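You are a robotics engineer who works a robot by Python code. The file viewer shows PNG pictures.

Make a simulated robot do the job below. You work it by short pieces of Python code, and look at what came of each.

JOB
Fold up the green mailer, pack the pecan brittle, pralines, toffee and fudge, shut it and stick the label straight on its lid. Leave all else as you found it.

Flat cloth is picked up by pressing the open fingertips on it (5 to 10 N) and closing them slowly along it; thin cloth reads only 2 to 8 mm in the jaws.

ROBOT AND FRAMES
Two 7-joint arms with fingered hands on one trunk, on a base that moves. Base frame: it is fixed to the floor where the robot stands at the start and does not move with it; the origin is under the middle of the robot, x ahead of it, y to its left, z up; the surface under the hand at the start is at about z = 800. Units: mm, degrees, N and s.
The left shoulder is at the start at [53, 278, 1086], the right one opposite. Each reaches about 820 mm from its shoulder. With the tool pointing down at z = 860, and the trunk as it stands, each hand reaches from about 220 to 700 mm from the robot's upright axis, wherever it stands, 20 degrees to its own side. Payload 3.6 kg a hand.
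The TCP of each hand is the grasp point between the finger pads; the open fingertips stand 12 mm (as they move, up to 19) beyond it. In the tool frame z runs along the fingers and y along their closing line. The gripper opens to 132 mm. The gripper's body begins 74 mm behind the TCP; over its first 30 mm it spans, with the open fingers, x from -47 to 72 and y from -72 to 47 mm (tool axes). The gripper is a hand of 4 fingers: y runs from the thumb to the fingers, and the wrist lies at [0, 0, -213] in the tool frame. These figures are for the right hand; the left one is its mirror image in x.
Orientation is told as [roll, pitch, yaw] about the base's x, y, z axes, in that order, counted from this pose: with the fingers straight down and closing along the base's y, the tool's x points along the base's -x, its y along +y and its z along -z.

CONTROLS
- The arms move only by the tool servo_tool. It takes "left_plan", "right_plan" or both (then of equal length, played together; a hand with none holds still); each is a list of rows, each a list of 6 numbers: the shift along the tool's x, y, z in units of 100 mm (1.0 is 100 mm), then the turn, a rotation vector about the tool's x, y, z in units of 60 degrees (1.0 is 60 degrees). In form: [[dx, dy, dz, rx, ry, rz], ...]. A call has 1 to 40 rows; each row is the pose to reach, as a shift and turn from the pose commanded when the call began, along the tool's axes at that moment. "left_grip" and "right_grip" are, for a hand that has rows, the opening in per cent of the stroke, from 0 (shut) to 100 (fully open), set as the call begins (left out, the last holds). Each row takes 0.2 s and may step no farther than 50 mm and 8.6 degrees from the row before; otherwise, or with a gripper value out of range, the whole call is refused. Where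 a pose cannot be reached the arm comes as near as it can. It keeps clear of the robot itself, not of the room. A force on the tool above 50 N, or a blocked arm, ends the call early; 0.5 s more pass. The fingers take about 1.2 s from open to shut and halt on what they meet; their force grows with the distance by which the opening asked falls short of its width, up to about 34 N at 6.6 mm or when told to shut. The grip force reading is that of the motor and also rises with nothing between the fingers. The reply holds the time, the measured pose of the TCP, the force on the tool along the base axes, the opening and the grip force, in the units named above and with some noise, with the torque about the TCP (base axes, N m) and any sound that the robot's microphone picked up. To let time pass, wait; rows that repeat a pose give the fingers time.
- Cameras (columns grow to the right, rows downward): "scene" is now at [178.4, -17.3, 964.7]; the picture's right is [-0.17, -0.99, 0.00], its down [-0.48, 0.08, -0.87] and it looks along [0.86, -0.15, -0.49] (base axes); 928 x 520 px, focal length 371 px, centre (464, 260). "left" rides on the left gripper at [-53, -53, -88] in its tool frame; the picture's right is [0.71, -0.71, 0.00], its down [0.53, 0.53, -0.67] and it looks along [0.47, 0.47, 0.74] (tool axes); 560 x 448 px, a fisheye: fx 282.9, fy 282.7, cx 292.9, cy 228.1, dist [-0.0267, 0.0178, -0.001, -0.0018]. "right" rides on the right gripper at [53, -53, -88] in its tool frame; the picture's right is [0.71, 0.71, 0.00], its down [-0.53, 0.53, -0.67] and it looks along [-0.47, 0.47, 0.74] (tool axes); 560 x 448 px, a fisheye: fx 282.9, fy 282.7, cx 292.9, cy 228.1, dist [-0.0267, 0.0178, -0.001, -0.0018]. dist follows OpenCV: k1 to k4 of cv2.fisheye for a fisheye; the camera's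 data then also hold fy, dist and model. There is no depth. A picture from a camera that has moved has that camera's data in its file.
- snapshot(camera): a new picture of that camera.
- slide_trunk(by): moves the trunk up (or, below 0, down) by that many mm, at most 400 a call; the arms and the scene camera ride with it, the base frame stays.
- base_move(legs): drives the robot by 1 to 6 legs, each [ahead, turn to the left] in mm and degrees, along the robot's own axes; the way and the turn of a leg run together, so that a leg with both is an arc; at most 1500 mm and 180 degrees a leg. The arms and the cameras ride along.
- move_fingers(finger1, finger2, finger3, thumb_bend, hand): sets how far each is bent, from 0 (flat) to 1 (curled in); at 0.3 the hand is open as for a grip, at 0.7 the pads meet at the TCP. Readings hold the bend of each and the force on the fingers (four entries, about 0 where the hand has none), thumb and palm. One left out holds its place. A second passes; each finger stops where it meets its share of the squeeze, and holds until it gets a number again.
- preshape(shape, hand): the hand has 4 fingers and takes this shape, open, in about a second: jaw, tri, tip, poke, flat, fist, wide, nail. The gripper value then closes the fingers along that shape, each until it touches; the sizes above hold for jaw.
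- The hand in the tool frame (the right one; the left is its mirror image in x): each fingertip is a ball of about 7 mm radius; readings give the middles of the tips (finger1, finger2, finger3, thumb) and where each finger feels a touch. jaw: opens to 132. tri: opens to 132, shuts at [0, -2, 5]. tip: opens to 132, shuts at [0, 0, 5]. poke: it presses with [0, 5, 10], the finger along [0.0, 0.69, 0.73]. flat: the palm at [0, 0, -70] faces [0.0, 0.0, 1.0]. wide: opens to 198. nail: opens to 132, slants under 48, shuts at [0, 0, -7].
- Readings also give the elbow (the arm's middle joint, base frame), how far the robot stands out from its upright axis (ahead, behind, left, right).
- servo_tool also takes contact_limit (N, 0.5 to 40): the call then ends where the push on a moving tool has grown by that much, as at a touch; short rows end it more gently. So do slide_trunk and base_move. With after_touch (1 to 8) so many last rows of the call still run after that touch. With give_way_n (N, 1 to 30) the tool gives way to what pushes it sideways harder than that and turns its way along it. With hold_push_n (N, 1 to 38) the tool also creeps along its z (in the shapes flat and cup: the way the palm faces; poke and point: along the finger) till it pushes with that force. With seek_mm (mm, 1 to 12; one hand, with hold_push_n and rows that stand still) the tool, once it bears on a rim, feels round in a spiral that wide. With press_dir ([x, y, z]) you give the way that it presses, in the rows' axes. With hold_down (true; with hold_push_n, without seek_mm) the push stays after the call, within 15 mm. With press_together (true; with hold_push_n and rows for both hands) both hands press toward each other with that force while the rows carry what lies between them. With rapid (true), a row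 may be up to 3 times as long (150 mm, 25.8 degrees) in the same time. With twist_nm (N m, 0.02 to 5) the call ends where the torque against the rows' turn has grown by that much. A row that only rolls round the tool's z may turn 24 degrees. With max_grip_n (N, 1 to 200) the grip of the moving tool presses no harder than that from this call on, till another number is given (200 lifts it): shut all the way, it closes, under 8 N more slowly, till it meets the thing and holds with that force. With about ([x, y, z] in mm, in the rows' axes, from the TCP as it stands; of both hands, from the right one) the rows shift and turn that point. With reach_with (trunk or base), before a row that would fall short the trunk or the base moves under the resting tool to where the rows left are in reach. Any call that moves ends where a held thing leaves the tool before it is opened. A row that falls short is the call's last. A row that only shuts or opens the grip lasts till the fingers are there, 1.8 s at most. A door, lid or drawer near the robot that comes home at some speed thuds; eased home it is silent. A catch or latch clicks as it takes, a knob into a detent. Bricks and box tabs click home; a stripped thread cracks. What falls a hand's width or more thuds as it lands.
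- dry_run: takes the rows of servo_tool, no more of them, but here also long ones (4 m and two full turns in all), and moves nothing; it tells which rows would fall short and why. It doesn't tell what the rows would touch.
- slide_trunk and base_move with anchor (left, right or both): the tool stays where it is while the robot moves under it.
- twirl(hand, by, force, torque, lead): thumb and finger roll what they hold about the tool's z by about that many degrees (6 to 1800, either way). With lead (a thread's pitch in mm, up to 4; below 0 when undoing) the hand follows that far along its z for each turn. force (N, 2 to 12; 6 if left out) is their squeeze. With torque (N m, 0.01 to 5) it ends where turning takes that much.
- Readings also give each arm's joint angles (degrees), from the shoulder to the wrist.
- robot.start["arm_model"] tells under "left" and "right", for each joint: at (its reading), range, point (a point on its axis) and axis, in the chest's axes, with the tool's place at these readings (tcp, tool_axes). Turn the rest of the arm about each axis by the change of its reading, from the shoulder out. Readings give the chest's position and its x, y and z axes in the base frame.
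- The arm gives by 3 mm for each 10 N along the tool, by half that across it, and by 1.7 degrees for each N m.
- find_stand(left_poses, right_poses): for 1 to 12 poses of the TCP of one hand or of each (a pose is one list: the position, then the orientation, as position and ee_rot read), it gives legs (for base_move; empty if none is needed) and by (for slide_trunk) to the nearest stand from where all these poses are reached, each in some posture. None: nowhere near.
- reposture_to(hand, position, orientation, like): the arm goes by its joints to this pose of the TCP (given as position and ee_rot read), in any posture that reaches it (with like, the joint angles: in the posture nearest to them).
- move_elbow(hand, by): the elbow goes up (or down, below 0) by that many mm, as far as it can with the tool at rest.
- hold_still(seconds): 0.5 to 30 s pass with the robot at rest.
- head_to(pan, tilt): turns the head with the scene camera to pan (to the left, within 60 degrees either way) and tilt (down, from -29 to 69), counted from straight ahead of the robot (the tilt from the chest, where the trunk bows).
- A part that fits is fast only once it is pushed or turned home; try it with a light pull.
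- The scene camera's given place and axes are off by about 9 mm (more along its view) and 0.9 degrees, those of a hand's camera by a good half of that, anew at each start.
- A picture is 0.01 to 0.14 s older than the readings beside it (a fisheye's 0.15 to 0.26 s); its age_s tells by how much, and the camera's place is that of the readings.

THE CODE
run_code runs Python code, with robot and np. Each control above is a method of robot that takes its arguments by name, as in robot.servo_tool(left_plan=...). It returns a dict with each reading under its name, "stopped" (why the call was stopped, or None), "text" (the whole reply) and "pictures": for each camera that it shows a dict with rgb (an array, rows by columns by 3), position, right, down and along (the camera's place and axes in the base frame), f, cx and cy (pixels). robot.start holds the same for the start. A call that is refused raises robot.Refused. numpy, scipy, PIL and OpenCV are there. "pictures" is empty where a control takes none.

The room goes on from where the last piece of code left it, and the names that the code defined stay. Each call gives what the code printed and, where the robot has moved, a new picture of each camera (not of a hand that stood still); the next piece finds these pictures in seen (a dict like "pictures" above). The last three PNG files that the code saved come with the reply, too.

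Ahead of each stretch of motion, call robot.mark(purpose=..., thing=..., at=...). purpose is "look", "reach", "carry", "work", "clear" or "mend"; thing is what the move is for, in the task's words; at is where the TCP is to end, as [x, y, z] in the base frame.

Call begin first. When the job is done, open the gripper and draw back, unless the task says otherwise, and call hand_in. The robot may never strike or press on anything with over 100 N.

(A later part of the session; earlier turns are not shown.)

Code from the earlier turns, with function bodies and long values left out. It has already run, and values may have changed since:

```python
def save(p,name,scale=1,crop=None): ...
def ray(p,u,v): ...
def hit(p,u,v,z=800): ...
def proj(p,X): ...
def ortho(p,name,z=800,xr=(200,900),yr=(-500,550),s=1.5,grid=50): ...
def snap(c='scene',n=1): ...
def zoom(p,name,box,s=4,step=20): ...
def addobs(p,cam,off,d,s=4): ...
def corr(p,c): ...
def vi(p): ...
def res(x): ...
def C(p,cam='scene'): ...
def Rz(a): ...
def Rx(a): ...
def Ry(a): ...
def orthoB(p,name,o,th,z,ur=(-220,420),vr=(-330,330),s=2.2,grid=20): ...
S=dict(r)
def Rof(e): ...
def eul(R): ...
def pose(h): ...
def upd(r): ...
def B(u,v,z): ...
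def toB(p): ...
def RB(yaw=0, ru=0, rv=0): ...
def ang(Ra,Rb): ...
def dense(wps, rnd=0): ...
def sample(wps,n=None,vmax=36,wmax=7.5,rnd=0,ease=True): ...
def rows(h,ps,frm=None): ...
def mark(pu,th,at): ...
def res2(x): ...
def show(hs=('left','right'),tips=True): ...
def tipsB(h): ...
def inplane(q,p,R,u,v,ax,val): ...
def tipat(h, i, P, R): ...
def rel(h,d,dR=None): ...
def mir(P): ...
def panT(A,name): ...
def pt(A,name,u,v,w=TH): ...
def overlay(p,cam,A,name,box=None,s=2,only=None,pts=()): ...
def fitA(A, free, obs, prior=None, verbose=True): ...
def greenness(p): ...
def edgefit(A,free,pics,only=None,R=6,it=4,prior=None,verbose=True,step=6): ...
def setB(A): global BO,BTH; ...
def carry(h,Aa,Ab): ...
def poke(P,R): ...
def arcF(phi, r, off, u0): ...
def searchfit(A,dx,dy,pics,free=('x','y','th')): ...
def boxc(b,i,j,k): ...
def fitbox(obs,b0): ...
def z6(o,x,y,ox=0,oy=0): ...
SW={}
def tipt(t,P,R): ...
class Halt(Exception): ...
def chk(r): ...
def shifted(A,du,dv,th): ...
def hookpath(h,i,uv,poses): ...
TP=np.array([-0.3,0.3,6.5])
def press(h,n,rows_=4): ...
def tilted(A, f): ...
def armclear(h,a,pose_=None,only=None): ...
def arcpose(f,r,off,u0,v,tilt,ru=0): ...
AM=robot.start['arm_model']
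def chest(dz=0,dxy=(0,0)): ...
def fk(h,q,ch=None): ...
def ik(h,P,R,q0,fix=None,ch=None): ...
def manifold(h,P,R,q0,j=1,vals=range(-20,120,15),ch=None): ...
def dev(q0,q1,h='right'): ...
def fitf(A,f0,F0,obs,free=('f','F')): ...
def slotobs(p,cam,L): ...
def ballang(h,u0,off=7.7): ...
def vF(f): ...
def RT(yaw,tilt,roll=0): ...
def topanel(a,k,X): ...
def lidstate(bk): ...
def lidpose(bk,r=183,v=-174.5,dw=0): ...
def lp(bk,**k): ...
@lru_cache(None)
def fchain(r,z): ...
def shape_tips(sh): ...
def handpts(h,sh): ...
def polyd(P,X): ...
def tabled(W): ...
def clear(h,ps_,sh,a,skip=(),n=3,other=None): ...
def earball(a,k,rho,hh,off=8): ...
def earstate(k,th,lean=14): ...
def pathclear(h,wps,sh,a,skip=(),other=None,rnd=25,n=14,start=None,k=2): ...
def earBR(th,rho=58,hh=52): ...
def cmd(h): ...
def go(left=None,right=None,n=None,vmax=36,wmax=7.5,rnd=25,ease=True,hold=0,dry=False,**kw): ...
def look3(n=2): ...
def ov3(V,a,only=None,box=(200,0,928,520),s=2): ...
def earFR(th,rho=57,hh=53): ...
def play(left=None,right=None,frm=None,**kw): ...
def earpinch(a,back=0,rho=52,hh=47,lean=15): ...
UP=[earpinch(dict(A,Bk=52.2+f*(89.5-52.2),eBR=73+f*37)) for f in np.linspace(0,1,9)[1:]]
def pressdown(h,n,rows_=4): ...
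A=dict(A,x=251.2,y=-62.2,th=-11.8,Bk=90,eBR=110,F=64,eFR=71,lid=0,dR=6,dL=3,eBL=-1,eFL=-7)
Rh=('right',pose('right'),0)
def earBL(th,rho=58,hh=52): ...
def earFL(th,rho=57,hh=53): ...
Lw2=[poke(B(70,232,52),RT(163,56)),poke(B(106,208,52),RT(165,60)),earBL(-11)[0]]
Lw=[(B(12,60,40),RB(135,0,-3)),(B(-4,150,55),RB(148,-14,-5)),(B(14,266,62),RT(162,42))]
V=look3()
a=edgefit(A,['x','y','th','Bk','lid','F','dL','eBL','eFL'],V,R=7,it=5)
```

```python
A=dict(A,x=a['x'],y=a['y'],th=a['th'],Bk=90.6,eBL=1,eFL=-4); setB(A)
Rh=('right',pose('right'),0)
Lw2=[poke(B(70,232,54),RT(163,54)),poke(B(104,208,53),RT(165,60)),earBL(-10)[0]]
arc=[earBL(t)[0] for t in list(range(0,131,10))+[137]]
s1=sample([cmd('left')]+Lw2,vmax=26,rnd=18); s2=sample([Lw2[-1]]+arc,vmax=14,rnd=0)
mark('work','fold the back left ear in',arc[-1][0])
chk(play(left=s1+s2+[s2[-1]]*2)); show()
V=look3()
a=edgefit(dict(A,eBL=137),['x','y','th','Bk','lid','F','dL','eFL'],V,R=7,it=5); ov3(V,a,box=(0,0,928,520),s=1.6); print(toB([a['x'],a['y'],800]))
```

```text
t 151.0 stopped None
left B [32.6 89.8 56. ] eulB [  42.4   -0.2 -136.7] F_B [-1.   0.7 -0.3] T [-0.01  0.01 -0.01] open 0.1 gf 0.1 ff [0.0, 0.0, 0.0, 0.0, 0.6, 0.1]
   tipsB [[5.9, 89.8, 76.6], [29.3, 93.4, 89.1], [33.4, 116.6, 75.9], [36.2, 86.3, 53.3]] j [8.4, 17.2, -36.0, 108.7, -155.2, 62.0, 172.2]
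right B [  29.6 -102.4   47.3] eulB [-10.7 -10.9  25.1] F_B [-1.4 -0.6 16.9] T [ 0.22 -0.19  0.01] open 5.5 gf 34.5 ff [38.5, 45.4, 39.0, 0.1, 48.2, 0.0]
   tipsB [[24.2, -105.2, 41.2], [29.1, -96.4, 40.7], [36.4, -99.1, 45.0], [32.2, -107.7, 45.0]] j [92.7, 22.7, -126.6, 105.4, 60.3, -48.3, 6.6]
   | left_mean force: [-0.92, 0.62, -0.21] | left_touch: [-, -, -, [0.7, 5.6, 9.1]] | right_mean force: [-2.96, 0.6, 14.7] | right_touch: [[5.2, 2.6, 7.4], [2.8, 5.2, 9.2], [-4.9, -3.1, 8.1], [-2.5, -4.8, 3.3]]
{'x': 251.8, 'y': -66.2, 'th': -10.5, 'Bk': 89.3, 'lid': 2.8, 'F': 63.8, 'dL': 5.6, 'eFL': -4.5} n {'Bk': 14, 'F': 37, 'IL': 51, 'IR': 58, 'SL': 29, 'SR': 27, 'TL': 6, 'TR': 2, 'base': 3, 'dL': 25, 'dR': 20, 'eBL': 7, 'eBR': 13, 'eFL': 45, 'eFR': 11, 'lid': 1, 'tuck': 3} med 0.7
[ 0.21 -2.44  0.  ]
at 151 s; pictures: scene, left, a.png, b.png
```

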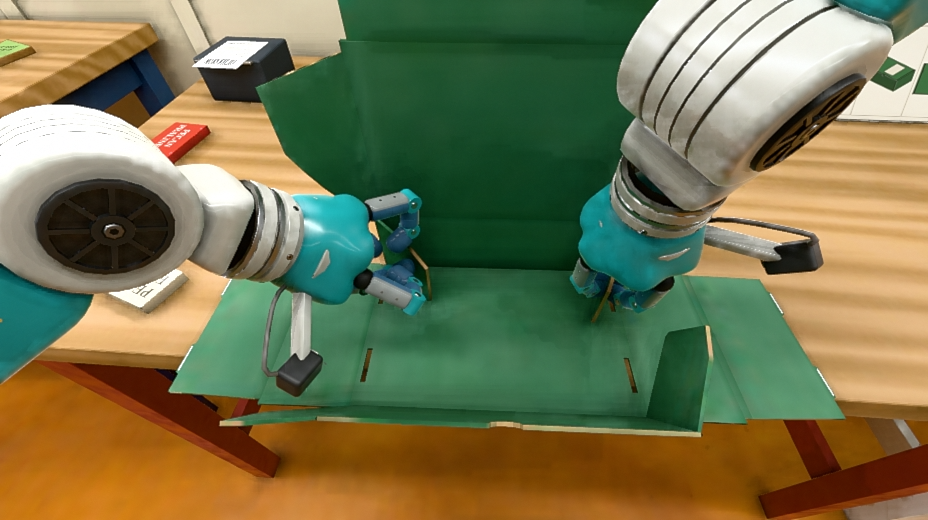

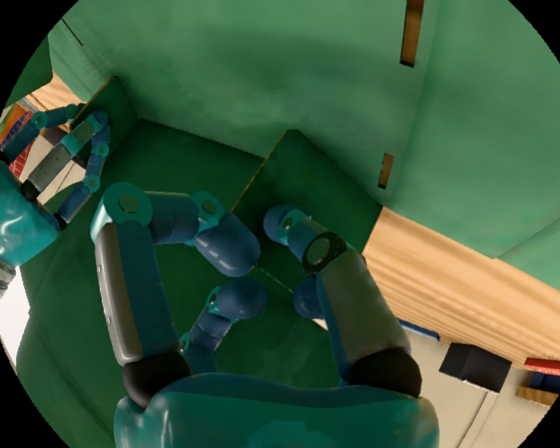

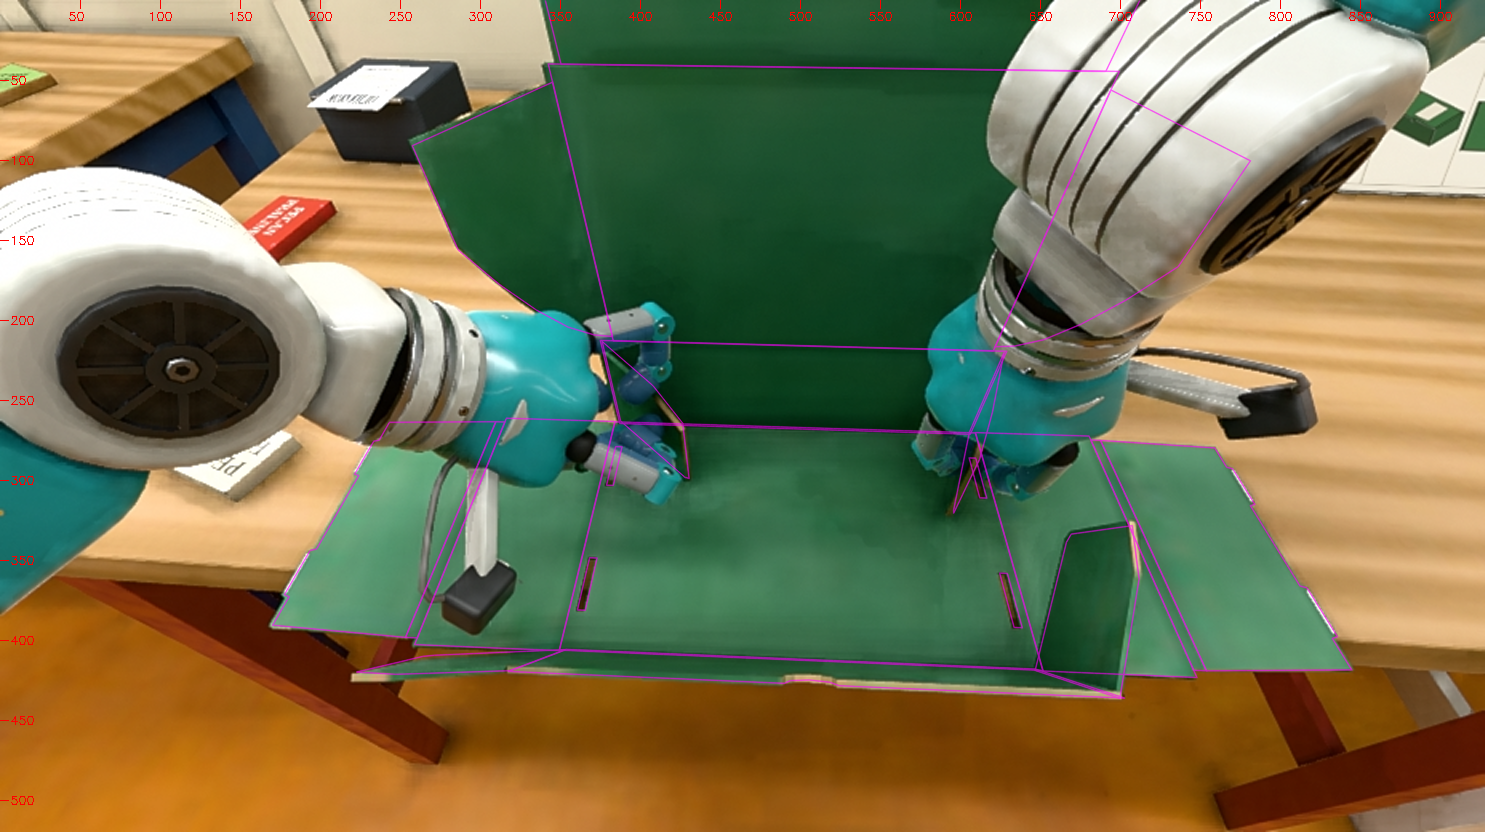

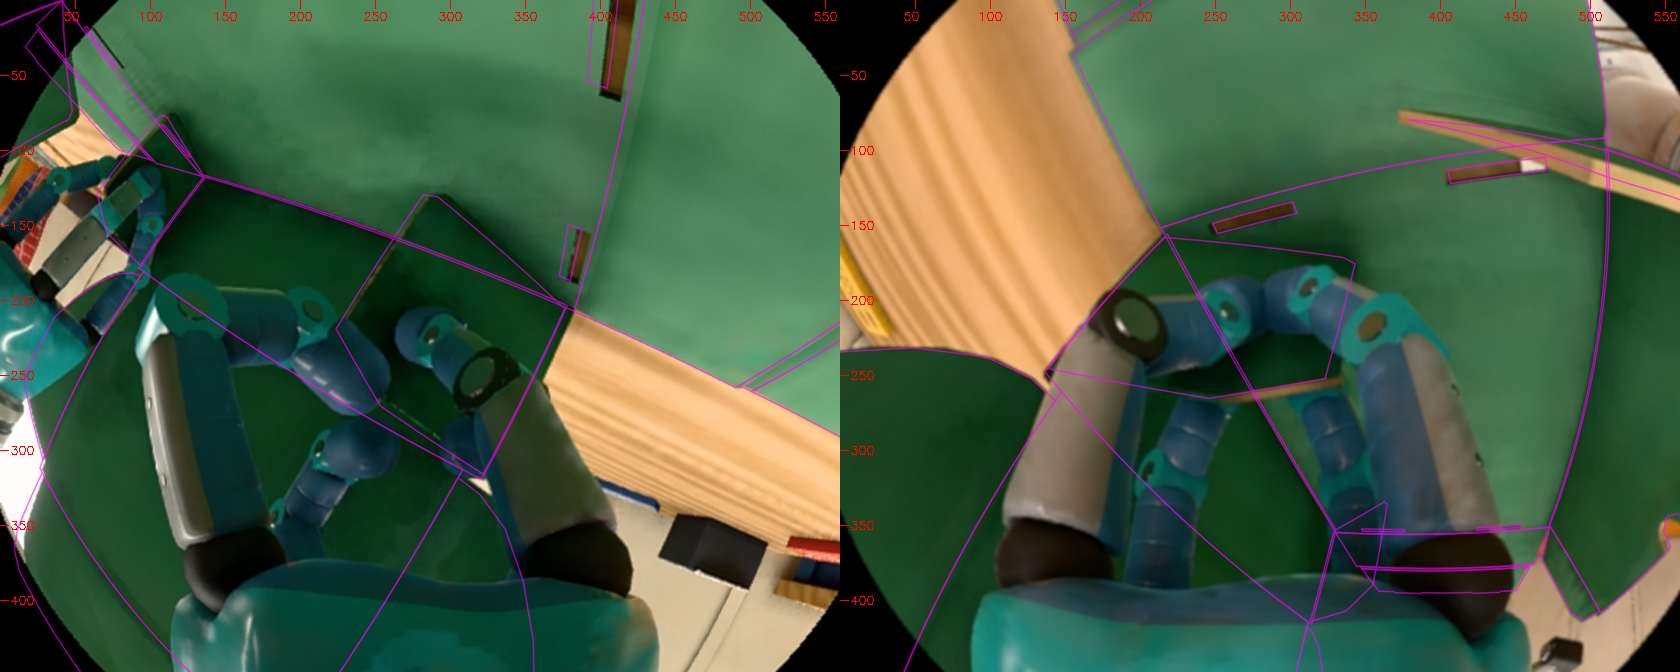

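```python
A=dict(A,x=252.0,y=-65.2,th=-10.6,Bk=90.5,eBL=73,lid=1); setB(A)
Rh=('right',pose('right'),0)
def earFL(th,rho=57,hh=53):
    a=dict(A,eFL=th,F=np.interp(th,[-4,15,50,90,140],[A['F'],78,80,75,65])); yaw=np.interp(th,[0,60,140],[-18,0,25]); tilt=np.interp(th,[0,60,140],[45,42,32])
    return poke(earball(a,'eFL',rho,hh),RT(180-yaw,tilt)),a
Lw=[poke(B(14,104,66),RT(218,42)),poke(B(-22,135,88),RT(208,42)),poke(B(-90,178,96),RT(200,44)),poke(B(-132,182,84),RT(198,45)),earFL(-17)[0]]
pathclear('left',Lw,'poke',A,n=14,k=2,other=Rh,rnd=18)
arc=[earFL(t)[0] for t in list(range(-4,131,10))+[138]]
print(go(left=Lw+arc,dry=True)); print(AM['left']['range']); print(toB(S['left_elbow']))
```

```text
0 [ 21. 101.  64.] [(-1.3, 'eBL', 'f2l2'), (18.7, 'eFL', 'cam')]
  1 [  9. 110.  72.] [(8.7, 'eBL', 'f2l2'), (23.9, 'eFL', 'cam')]
  2 [ -3. 121.  80.] [(22.2, 'eBL', 'f2l2'), (31.7, 'eFL', 'cam')]
  3 [-15. 132.  87.] [(28.7, 'eBL', 'tip3'), (43.3, 'eFL', 'cam')]
  4 [-29. 142.  92.] [(38.4, 'eBL', 'tip3'), (47.4, 'F', 'f0l1')]
  5 [-43. 152.  95.] [(44.6, 'eFL', 'f0l1'), (47.3, 'F', 'f0l1')]
  6 [-58. 161.  97.] [(41.4, 'eFL', 'f0l2'), (49.3, 'F', 'f0l2')]
  7 [-73. 171.  98.] [(41.1, 'eFL', 'f0l2'), (55.5, 'F', 'f0l2')]
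  8 [-88. 179.  99.] [(33.8, 'eFL', 'f3l2'), (55.3, 'F', 'tip3')]
  9 [-105.  184.   96.] [(23.4, 'eFL', 'tip3'), (53.2, 'F', 'tip3')]
  10 [-122.  185.   91.] [(17.1, 'eFL', 'tip3'), (52.4, 'F', 'tip3')]
  11 [-131.  185.   77.] [(10.9, 'eFL', 'tip3'), (51.2, 'F', 'tip3')]
  12 [-129.  183.   59.] [(6.9, 'eFL', 'tip3'), (49.9, 'F', 'tip3')]
  13 [-127.  180.   42.] [(3.1, 'eFL', 'f2l2'), (40.5, 'F', 'f1l2')]
every row is in reach
left fingertips at the last pose, as now bent (base frame): [[201.0, 57.0, 896.0], [207.0, 33.0, 906.0], [232.0, 35.0, 896.0], [206.0, 31.0, 869.0]]
[[-66.0, 170.0], [-23.0, 147.0], [-147.0, 147.0], [2.0, 144.0], [-164.0, 164.0], [-115.0, 115.0], [-172.0, 172.0]]
[-288.91  372.82  175.  ]
at 151 s; pictures: scene
```

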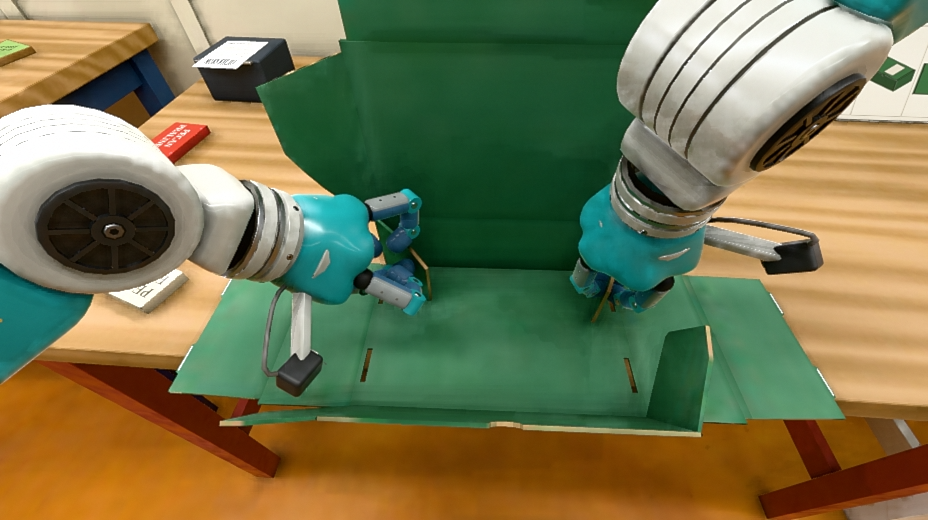

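```python
def earFL(th,rho=57,hh=53):
    a=dict(A,eFL=th,F=np.interp(th,[-4,15,50,90,140],[A['F'],78,80,75,65])); yaw=np.interp(th,[0,60,140],[-25,0,25]); tilt=np.interp(th,[0,60,140],[45,42,32])
    return poke(earball(a,'eFL',rho,hh),RT(180-yaw,tilt)),a
Lw=[poke(B(14,104,66),RT(218,42)),poke(B(-22,135,88),RT(210,42)),poke(B(-90,178,96),RT(206,44)),poke(B(-134,182,84),RT(205,45)),earFL(-17)[0]]
arc=[earFL(t)[0] for t in list(range(-4,131,10))+[138]]
s1=sample([cmd('left')]+Lw,vmax=26,rnd=18); s2=sample([Lw[-1]]+arc,vmax=14,rnd=0)
mark('work','fold the front left ear in',arc[-1][0])
chk(play(left=s1+s2+[s2[-1]]*2)); show()
V=look3()
a=edgefit(dict(A,eFL=137,F=64),['x','y','th','Bk','lid','F','eBL'],V,R=7,it=5); ov3(V,a,box=(0,0,928,520),s=1.6); print(toB([a['x'],a['y'],800]))
```

```text
t 156.9 stopped None
left B [-60.9  87.9  74.8] eulB [ 31.8   0.1 155.6] F_B [0.  0.8 0.6] T [-0.03  0.    0.04] open 0.1 gf 0.0 ff [0.0, 0.0, 0.1, 0.1, 0.6, 0.0]
   tipsB [[-72.8, 108.9, 98.3], [-61.6, 86.8, 108.2], [-37.6, 93.7, 97.9], [-62.4, 85.1, 70.4]] j [26.0, 26.2, -45.0, 105.5, -114.9, 85.6, 120.8]
right B [  28.6 -100.5   47.3] eulB [-10.6 -10.8  24.6] F_B [-1.1  0.7 13.7] T [ 0.23 -0.21  0.  ] open 5.4 gf 33.9 ff [38.7, 45.6, 39.2, 0.0, 48.2, 0.0]
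   tipsB [[23.2, -103.3, 41.2], [28.2, -94.4, 40.7], [35.4, -97.2, 45.0], [31.1, -105.8, 45.0]] j [92.8, 22.8, -126.5, 105.4, 60.4, -48.3, 6.4]
   | left_mean force: [0.06, 0.66, 0.98] | left_touch: [-, -, -, [-4.1, 1.0, 12.5]] | right_mean force: [-1.41, 0.47, 14.28] | right_touch: [[4.8, 3.0, 8.0], [2.3, 5.2, 8.3], [-5.7, -2.2, 7.3], [-2.1, -4.4, 2.6]]
{'x': 252.5, 'y': -65.7, 'th': -10.6, 'Bk': 89.4, 'lid': 3.6, 'F': 69.8, 'eBL': 73.0} n {'Bk': 25, 'F': 74, 'IL': 30, 'IR': 54, 'SL': 19, 'SR': 35, 'TL': 4, 'TR': 3, 'base': 25, 'dL': 34, 'dR': 12, 'eBL': 17, 'eBR': 9, 'eFL': 32, 'eFR': 30, 'lid': 1, 'tuck': 3} med 0.8
[ 0.6  -0.39  0.  ]
at 157 s; pictures: scene, left, a.png, b.png
```

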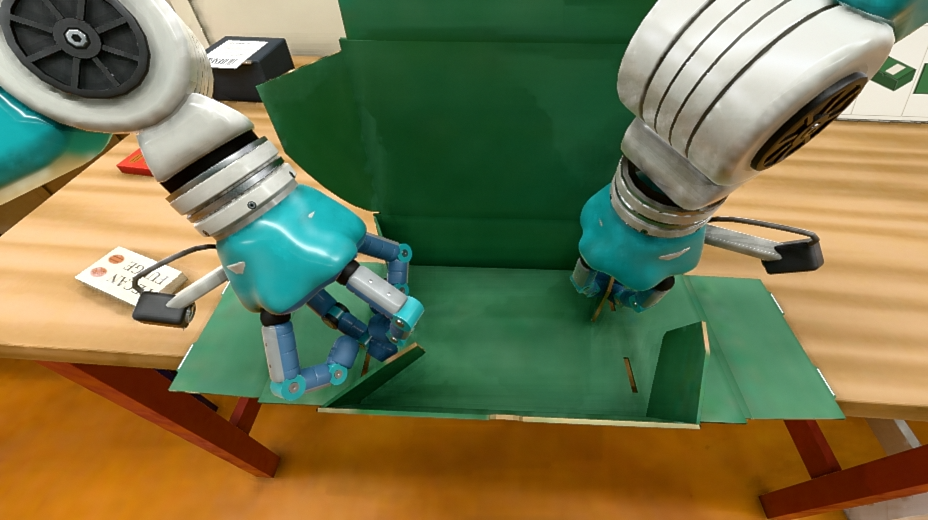

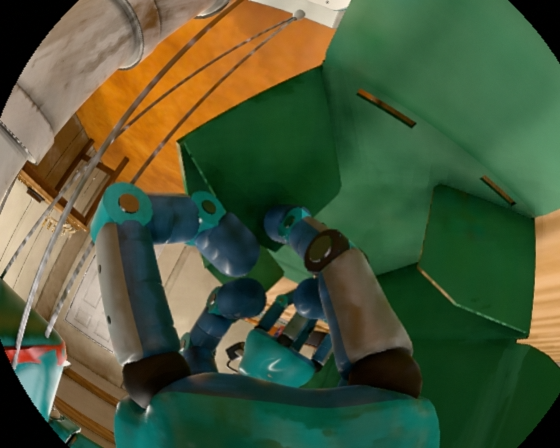

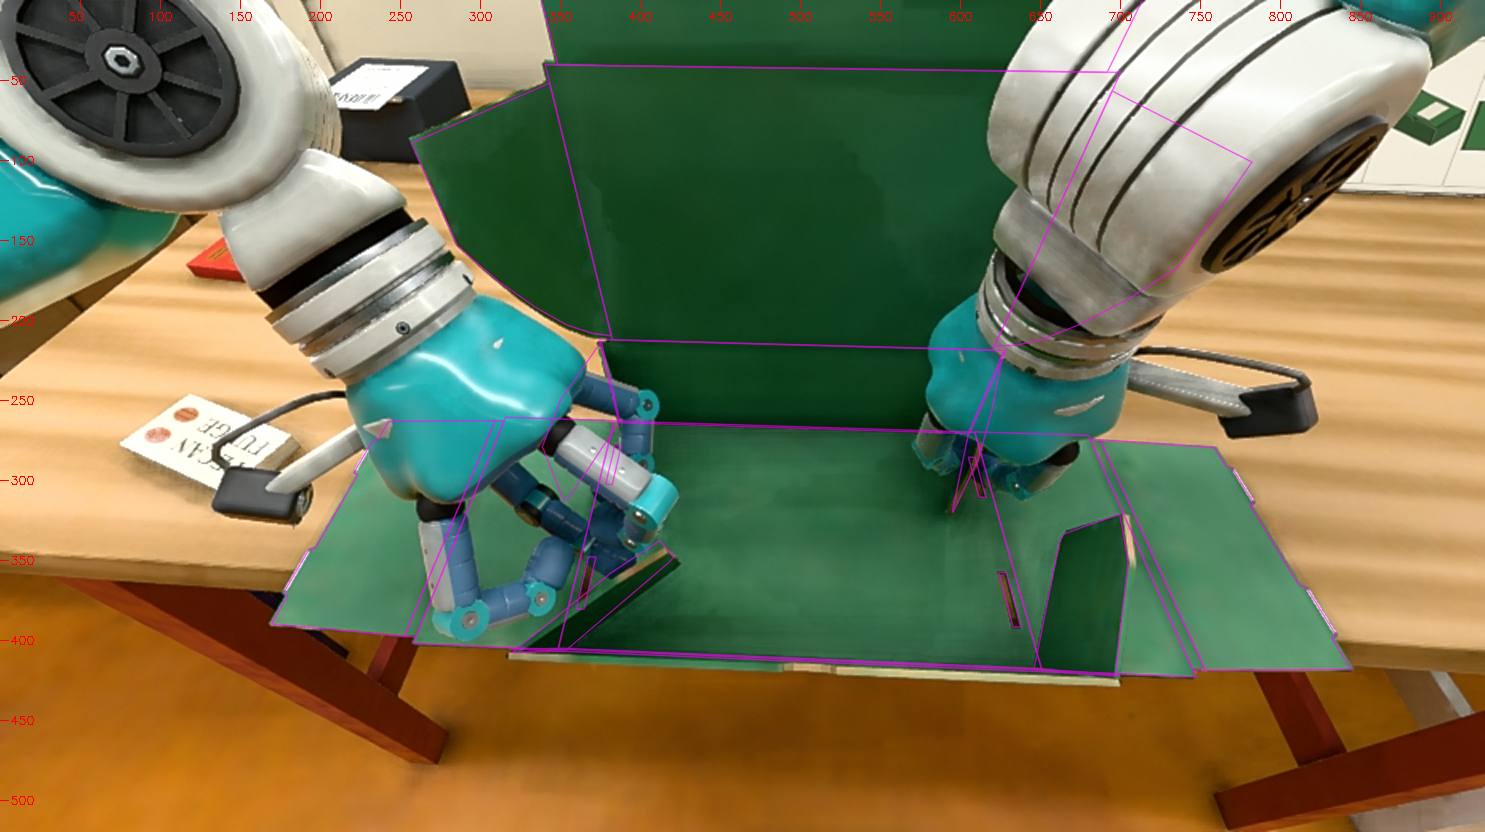

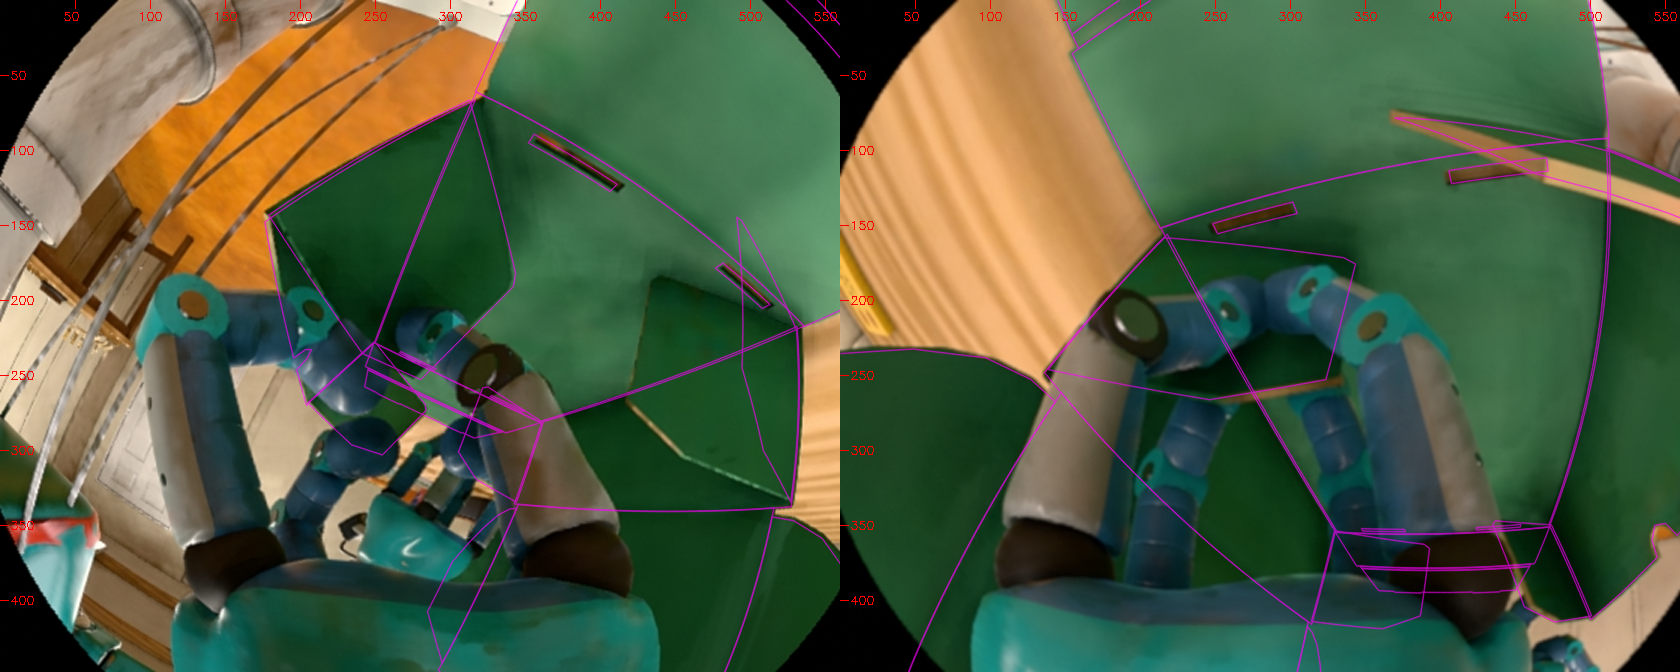

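```python
A=dict(A,x=252.3,y=-65.4,th=-10.6,F=68.5,lid=2); setB(A)
obs=[(V[2][0],'left','eBL',139,197.5,418.5,266),(V[2][0],'left','eBL',152,172.5,455,303),(V[2][0],'left','eBL',85,197.5,434,187)]
a=fitA(dict(A,eBL=110),['eBL'],obs); A['eBL']=a['eBL']; A['eFL']=73
Rh=('right',pose('right'),0)
# table edge near the left side, in box frame
for v in (130,190,250,290):
    f=lambda u:(0.22*B(u,v,0)[1]+216.7-B(u,v,0)[0]); print(v,'edge u',round(-f(0)/(f(1)-f(0)),1))
def pullpose(th,yaw,tilt,rho=66,hh=50):
    a=dict(A,eBL=th); return poke(earball(a,'eBL',rho,hh,off=-8),RT(yaw,tilt)),a
for yaw,tilt in ((180,0),(200,10),(215,15),(215,25),(200,25),(220,5)):
    print(yaw,tilt)
    for th in (A['eBL']+8,A['eBL'],90):
        ps_,a=pullpose(th,yaw,tilt); a['eBL']=min(th,A['eBL']); print('   ',toB(ps_[0]+ps_[1]@TP).round(0),clear('left',ps_,'poke',a,skip=[('tip3','eBL')],other=Rh,n=4))
```

```text
{'eBL': 112.1} res [0.9 3.8 2.  4.2 0.2 0.1]
130 edge u -44.7
190 edge u -42.8
250 edge u -41.0
290 edge u -39.7
180 0
    [27. 83. 50.] [(-20.4, 'tuck', 'wrist'), (-9.5, 'lid', 'f2l0'), (-3.1, 'eBL', 'f3l1'), (0.5, 'Bk', 'f2l1')]
    [22. 91. 50.] [(-15.3, 'tuck', 'wrist'), (-8.0, 'lid', 'f2l0'), (-6.9, 'eBL', 'f3l2'), (3.8, 'Bk', 'f2l1')]
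    [ 14. 115.  50.] [(-7.5, 'eBL', 'f3l2'), (-7.2, 'tuck', 'wrist'), (-3.1, 'dL', 'f2l1'), (-3.1, 'lid', 'f2l1')]
200 10
    [27. 83. 50.] [(-8.3, 'lid', 'f2l1'), (-6.1, 'tuck', 'wrist'), (-5.1, 'eBL', 'f3l1'), (-4.6, 'dL', 'f2l1')]
    [22. 91. 50.] [(-7.4, 'eBL', 'f3l2'), (-4.8, 'dL', 'f2l1'), (-3.4, 'lid', 'f2l1'), (0.6, 'tuck', 'wrist')]
    [ 14. 115.  50.] [(-7.8, 'eBL', 'f3l2'), (1.8, 'dL', 'f2l1'), (17.8, 'tuck', 'wrist'), (18.4, 'Bk', 'f2l1')]
215 15
    [27. 83. 50.] [(-5.3, 'eBL', 'f3l2'), (0.9, 'dL', 'f2l1'), (6.6, 'lid', 'f2l1'), (9.6, 'Bk', 'f2l1')]
    [22. 91. 50.] [(-6.9, 'eBL', 'f3l2'), (5.5, 'dL', 'f2l1'), (15.0, 'Bk', 'f2l1'), (15.7, 'lid', 'f2l1')]
    [ 14. 115.  50.] [(-8.2, 'eBL', 'f3l2'), (14.8, 'dL', 'f2l1'), (20.1, 'eFL', 'f3l0'), (29.3, 'lid', 'f1l1')]
215 25
    [27. 83. 50.] [(-7.1, 'eBL', 'f3l2'), (4.8, 'dL', 'f2l1'), (12.2, 'Bk', 'f2l1'), (13.4, 'lid', 'f2l1')]
    [22. 91. 50.] [(-5.7, 'eBL', 'f3l2'), (9.5, 'dL', 'f2l1'), (19.3, 'Bk', 'f2l1'), (20.5, 'eFL', 'cam')]
    [ 14. 115.  50.] [(-7.2, 'eBL', 'f3l2'), (14.9, 'eFL', 'f3l0'), (21.3, 'dL', 'f2l1'), (35.2, 'lid', 'f1l1')]
200 25
    [27. 83. 50.] [(-7.4, 'eBL', 'f3l2'), (-6.1, 'dL', 'f2l1'), (-2.2, 'lid', 'f2l1'), (2.9, 'Bk', 'f2l1')]
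    [22. 91. 50.] [(-5.8, 'eBL', 'f3l2'), (-1.4, 'dL', 'f2l1'), (7.0, 'Bk', 'f2l1'), (7.1, 'lid', 'f2l1')]
    [ 14. 115.  50.] [(-6.0, 'eBL', 'f3l2'), (7.9, 'dL', 'f2l1'), (18.2, 'eFL', 'f0l0'), (25.9, 'Bk', 'f2l1')]
220 5
    [27. 83. 50.] [(-7.8, 'tuck', 'wrist'), (-3.2, 'eBL', 'f2l2'), (0.0, 'dL', 'f2l1'), (4.2, 'lid', 'f2l1')]
    [22. 91. 50.] [(-8.1, 'eBL', 'f3l2'), (-2.8, 'tuck', 'wrist'), (4.6, 'dL', 'f2l1'), (11.7, 'lid', 'wrist')]
    [ 14. 115.  50.] [(-6.7, 'eBL', 'f3l2'), (8.1, 'tuck', 'wrist'), (12.9, 'dL', 'f2l1'), (20.0, 'lid', 'wrist')]
at 157 s; pictures: none, as the robot has not moved
```

```python
def sweetd(W,names=None):
    best=np.full(len(W),1e9)
    for k,(x,y,yaw,L,Wd,H) in SW.items():
        if names and k not in names: continue
        q=np.abs((W-[x,y,800+H/2])@Rz(yaw))-[L/2,Wd/2,H/2]; best=np.minimum(best,np.linalg.norm(np.maximum(q,0),axis=1)+np.minimum(q.max(1),0))
    return best
def swclear(h,ps_,sh):
    X,r,nm=handpts(h,sh); d=sweetd(ps_[0]+X@ps_[1].T)-r; return round(float(d.min()),1),nm[d.argmin()]
def SZ(sg,u,s,z): return B(u,sg*(126.8-s),z)
def hookA(psi,sg=1,u=-60):
    r=np.interp(psi,[-4,30,60,85,104],[149,143,133,123,113]); t=np.interp(psi,[0,25,60,104],[46,52,60,58]); yaw=np.interp(psi,[0,50,104],[24,14,8])
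    return poke(SZ(sg,u,-r*np.cos(np.radians(psi)),0.75+r*np.sin(np.radians(psi))),RT(180+yaw if sg>0 else -yaw,t))
def sidestate(ball,sg,ratio):
    # panel state resting on the ball; ratio = (TR+IR)/side
    K='L' if sg>0 else 'R'
    def mk(x): return dict(A,**{'S'+K:min(x,91),'T'+K:ratio*x/2+max(0,x-91)*2,'I'+K:ratio*x/2+max(0,x-91)*2})
    xs=np.arange(0,110,0.5); d=[abs(topanel(mk(x),'I'+K,ball)[2]+7) for x in xs]; return mk(xs[int(np.argmin(d))])
for psi in (-3.5,5,15,30,45,60,75,90,104):
    ps_=hookA(psi); b=ps_[0]+ps_[1]@TP
    for ratio in (0,0.9):
        a=sidestate(b,1,ratio); print(psi,ratio,toB(b).round(0),'S',a['SL'],'phi',round(2*a['TL']),'from end',round(287-topanel(a,'IL',b)[1]),clear('left',ps_,'poke',a,skip=[('tip3','IL')],other=Rh,n=3),swclear('left',ps_,'poke') if ratio==0 else '')
R0h=hookA(-3.5)[1]
Lw=[poke(B(-42,108,78),RT(162,33)),poke(B(-40,165,104),RT(180,40)),poke(B(-60,290,60),RT(200,45)),poke(B(-61,308,8),R0h),poke(B(-60,303,-9),R0h),hookA(-3.7)]
pathclear('left',Lw,'poke',A,n=16,k=2,other=Rh,rnd=12)
print([swclear('left',x,'poke') for x in Lw])
print(go(left=Lw+[hookA(p) for p in range(0,105,13)],dry=True))
```

```text
-3.5 0 [-60. 275.  -8.] S 0.0 phi 0 from end 12 [(-1.1, 'IL', 'f3l2'), (3.1, 'table', 'f2l2'), (56.8, 'TL', 'tip3')] (27.9, 'f2l1')
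-3.5 0.9 [-60. 275.  -8.] S 75.0 phi 68 from end 234 [(3.1, 'table', 'f2l2'), (112.0, 'SL', 'f1l1'), (112.0, 'TL', 'f1l1')] 
5 0 [-60. 274.  14.] S 8.0 phi 0 from end 13 [(-0.7, 'IL', 'f3l2'), (16.9, 'table', 'tip3'), (55.2, 'TL', 'tip3')] (39.2, 'f2l1')
5 0.9 [-60. 274.  14.] S 5.5 phi 5 from end 13 [(-1.1, 'IL', 'f3l2'), (16.9, 'table', 'tip3'), (55.0, 'TL', 'tip3')] 
15 0 [-60. 267.  38.] S 18.0 phi 0 from end 15 [(0.6, 'IL', 'f3l2'), (36.2, 'table', 'tip3'), (53.5, 'TL', 'tip3')] (59.6, 'f2l1')
15 0.9 [-60. 267.  38.] S 13.0 phi 12 from end 15 [(1.7, 'IL', 'f3l2'), (36.2, 'table', 'tip3'), (53.3, 'TL', 'tip3')] 
30 0 [-60. 251.  72.] S 33.0 phi 0 from end 17 [(2.3, 'IL', 'f3l2'), (50.9, 'TL', 'tip3'), (57.3, 'SL', 'tip3')] (94.2, 'f2l1')
30 0.9 [-60. 251.  72.] S 24.0 phi 22 from end 17 [(4.4, 'IL', 'f3l2'), (51.5, 'TL', 'tip3'), (58.0, 'SL', 'tip3')] 
45 0 [-60. 224.  98.] S 48.0 phi 0 from end 22 [(3.6, 'IL', 'f3l2'), (45.9, 'TL', 'tip3'), (52.3, 'SL', 'tip3')] (125.9, 'palm')
45 0.9 [-60. 224.  98.] S 35.0 phi 32 from end 20 [(5.4, 'IL', 'f3l2'), (48.3, 'TL', 'tip3'), (54.7, 'SL', 'tip3')] 
60 0 [-60. 193. 116.] S 63.5 phi 0 from end 27 [(3.8, 'IL', 'f1l2'), (41.0, 'TL', 'tip3'), (47.4, 'SL', 'tip3')] (145.1, 'palm')
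60 0.9 [-60. 193. 116.] S 46.0 phi 41 from end 22 [(5.2, 'IL', 'f3l2'), (46.0, 'TL', 'tip3'), (52.3, 'SL', 'tip3')] 
75 0 [-60. 160. 123.] S 78.5 phi 0 from end 33 [(2.0, 'IL', 'f1l2'), (35.0, 'TL', 'tip3'), (36.6, 'eFL', 'tip3')] (167.9, 'palm')
75 0.9 [-60. 160. 123.] S 57.5 phi 52 from end 25 [(4.7, 'IL', 'f3l2'), (36.6, 'eFL', 'tip3'), (41.0, 'TL', 'f3l2')] 
90 0 [-60. 127. 121.] S 91 phi 8 from end 41 [(5.4, 'IL', 'f3l2'), (27.3, 'eFL', 'f3l2'), (27.9, 'TL', 'tip3')] (183.4, 'body')
90 0.9 [-60. 127. 121.] S 69.5 phi 63 from end 28 [(4.0, 'IL', 'f3l2'), (27.3, 'eFL', 'f3l2'), (30.9, 'TL', 'f3l1')] 
104 0 [-60.  99. 110.] S 91 phi 54 from end 42 [(3.0, 'IL', 'f3l2'), (16.3, 'TL', 'f3l1'), (17.4, 'eFL', 'f3l1')] (182.4, 'wrist')
104 0.9 [-60.  99. 110.] S 81.0 phi 73 from end 31 [(2.1, 'IL', 'f3l2'), (17.4, 'eFL', 'f3l1'), (18.0, 'TL', 'f3l1')] 
  0 [-47. 104.  81.] [(6.2, 'eFL', 'f3l1'), (31.0, 'F', 'f0l1')]
  1 [-41. 119.  87.] [(2.9, 'eFL', 'f3l1'), (40.1, 'eBL', 'f2l1')]
  2 [-40. 133.  93.] [(2.1, 'eFL', 'f3l2'), (45.4, 'dL', 'f2l1')]
  3 [-40. 146.  99.] [(3.8, 'eFL', 'tip3'), (44.8, 'dL', 'f2l1')]
  4 [-40. 160. 105.] [(13.7, 'eFL', 'tip3'), (44.8, 'dL', 'f2l1')]
  5 [-41. 178. 106.] [(27.4, 'eFL', 'tip3'), (51.9, 'dL', 'f2l1')]
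  6 [-45. 199.  98.] [(43.7, 'eFL', 'tip3'), (69.1, 'dL', 'f2l1')]
  7 [-48. 219.  91.] [(63.0, 'eFL', 'tip3'), (77.9, 'IL', 'tip3')]
  8 [-52. 240.  84.] [(70.7, 'IL', 'tip3'), (73.0, 'table', 'tip3')]
  9 [-55. 260.  77.] [(63.6, 'IL', 'tip3'), (66.5, 'table', 'tip3')]
  10 [-59. 280.  69.] [(56.4, 'IL', 'tip3'), (60.4, 'table', 'tip3')]
  11 [-62. 297.  56.] [(43.6, 'IL', 'tip3'), (48.9, 'table', 'tip3')]
  12 [-62. 304.  36.] [(24.6, 'IL', 'tip3'), (30.9, 'table', 'tip3')]
  13 [-62. 311.  15.] [(11.2, 'IL', 'tip3'), (16.9, 'table', 'tip3')]
  14 [-62. 302.  -3.] [(3.7, 'IL', 'tip3'), (3.7, 'table', 'f2l2')]
  15 [-62. 280.  -5.] [(-0.6, 'IL', 'f3l2'), (2.6, 'table', 'f2l2')]
[(171.2, 'cam'), (167.3, 'cam'), (73.3, 'f2l1'), (27.8, 'f2l1'), (16.5, 'f2l1'), (27.7, 'f2l1')]
every row is in reach
left fingertips at the last pose, as now bent (base frame): [[194.0, 73.0, 928.0], [213.0, 62.0, 944.0], [232.0, 71.0, 928.0], [212.0, 45.0, 911.0]]
at 157 s; pictures: scene
```

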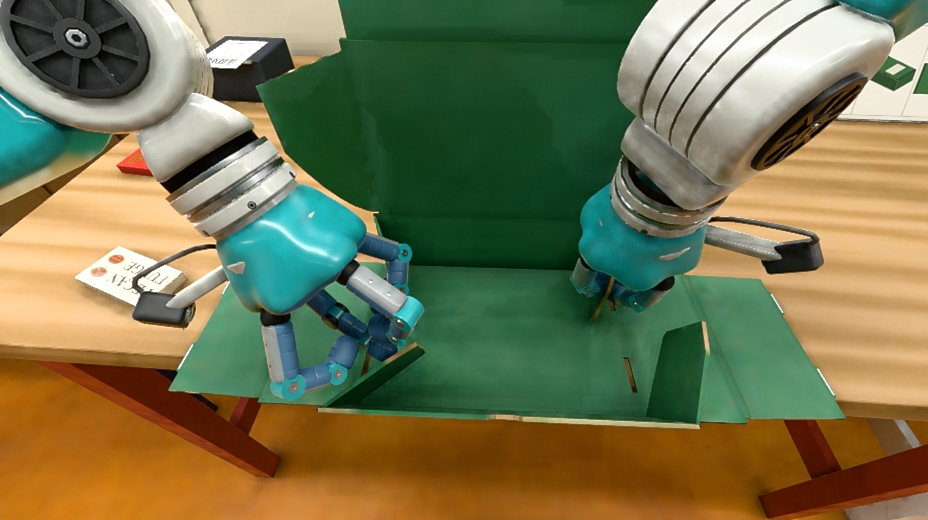

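```python
def hookA(psi,sg=1,u=-60):
    r=np.interp(psi,[-4,30,60,85,104],[149,143,133,123,113]); t=np.interp(psi,[0,25,60,104],[47,52,58,55]); yaw=np.interp(psi,[0,50,104],[24,14,8]); ro=np.interp(psi,[0,40],[9,0])
    return poke(SZ(sg,u,-r*np.cos(np.radians(psi)),0.75+r*np.sin(np.radians(psi))),RT(180+yaw if sg>0 else -yaw,t,ro*sg))
print(clear('left',hookA(-3.5),'poke',A,skip=[('tip3','IL')]),swclear('left',hookA(-3.5),'poke'))
R0h=hookA(-3.5)[1]
Lw=[poke(B(-44,104,84),RT(162,33)),poke(B(-42,150,114),RT(176,38)),poke(B(-58,280,72),RT(198,45,5)),poke(B(-61,307,12),R0h),poke(B(-60,302,-8.5),R0h),hookA(-3.6)]
assert clear('left',hookA(-3.5),'poke',A,skip=[('','IL')])[0][0]>5
arc=[hookA(p) for p in range(0,105,8)]
s1=sample([cmd('left')]+Lw,vmax=24,rnd=12); s2=sample([Lw[-1]]+arc,vmax=20,rnd=0)
print(len(s1),len(s2))
mark('work','fold the left side wall up',arc[-1][0])
chk(play(left=s1+s2+[s2[-1]]*2)); show()
V=look3()
b=pose('left')[0]+pose('left')[1]@TP
a=edgefit(sidestate(b,1,0.7),['x','y','th','F','SL','TL','IL'],V,R=9,it=5,prior={'SL':30,'TL':30,'IL':30}); ov3(V,a,box=(0,0,928,520),s=1.6); print(toB([a['x'],a['y'],800]))
```

```text
[(-0.9, 'IL', 'f3l2'), (6.5, 'table', 'f2l2'), (56.8, 'TL', 'tip3')] (34.5, 'f2l1')
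16 15
t 164.0 stopped None
left B [-62.2 108.6 111.5] eulB [  54.8   -0.6 -172. ] F_B [-4.9 10.1 -5. ] T [ 0.11  0.03 -0.01] open 0.1 gf 0.0 ff [0.0, 1.2, 0.0, 0.0, 12.0, 0.1]
   tipsB [[-85.4, 128.7, 127.4], [-63.1, 119.1, 143.5], [-46.5, 133.8, 126.7], [-61.3, 104.4, 106.7]] j [3.1, 30.1, -28.9, 118.6, -111.7, 65.3, 130.9]
right B [  36.1 -109.8   51. ] eulB [-11.1 -11.3  23.2] F_B [  6.8 -15.8  17.3] T [ 0.54 -0.16 -0.46] open 5.6 gf 34.0 ff [41.1, 74.6, 27.4, 0.1, 63.2, 0.0]
   tipsB [[30.4, -113.2, 46.4], [36.0, -103.8, 44.4], [43.2, -107.8, 49.7], [39.7, -117.7, 48.8]] j [93.1, 24.1, -126.7, 105.8, 60.5, -48.7, 6.8]
   | left_mean force: [-4.44, 12.61, -3.01] | left_touch: [-, [-3.4, 13.1, -25.1], -, [-0.1, 1.0, 9.1]] | right_mean force: [5.07, -18.19, 17.85] | right_touch: [[5.0, 3.1, 7.4], [2.7, 6.2, 10.1], [-2.3, -2.4, 6.9], [-1.9, -6.5, 3.7]]
{'x': 247.5, 'y': -69.4, 'th': -9.2, 'F': 69.3, 'SL': 93.8, 'TL': 17.2, 'IL': 24.0} n {'Bk': 14, 'F': 9, 'IL': 5, 'IR': 0, 'SL': 18, 'SR': 5, 'TL': 7, 'TR': 0, 'base': 11, 'dL': 1, 'dR': 4, 'eBL': 10, 'eBR': 6, 'eFL': 1, 'eFR': 6, 'lid': 3, 'tuck': 4} med 1.18
[-4.03 -4.78  0.  ]
at 164 s; pictures: scene, right, left, a.png, b.png
```

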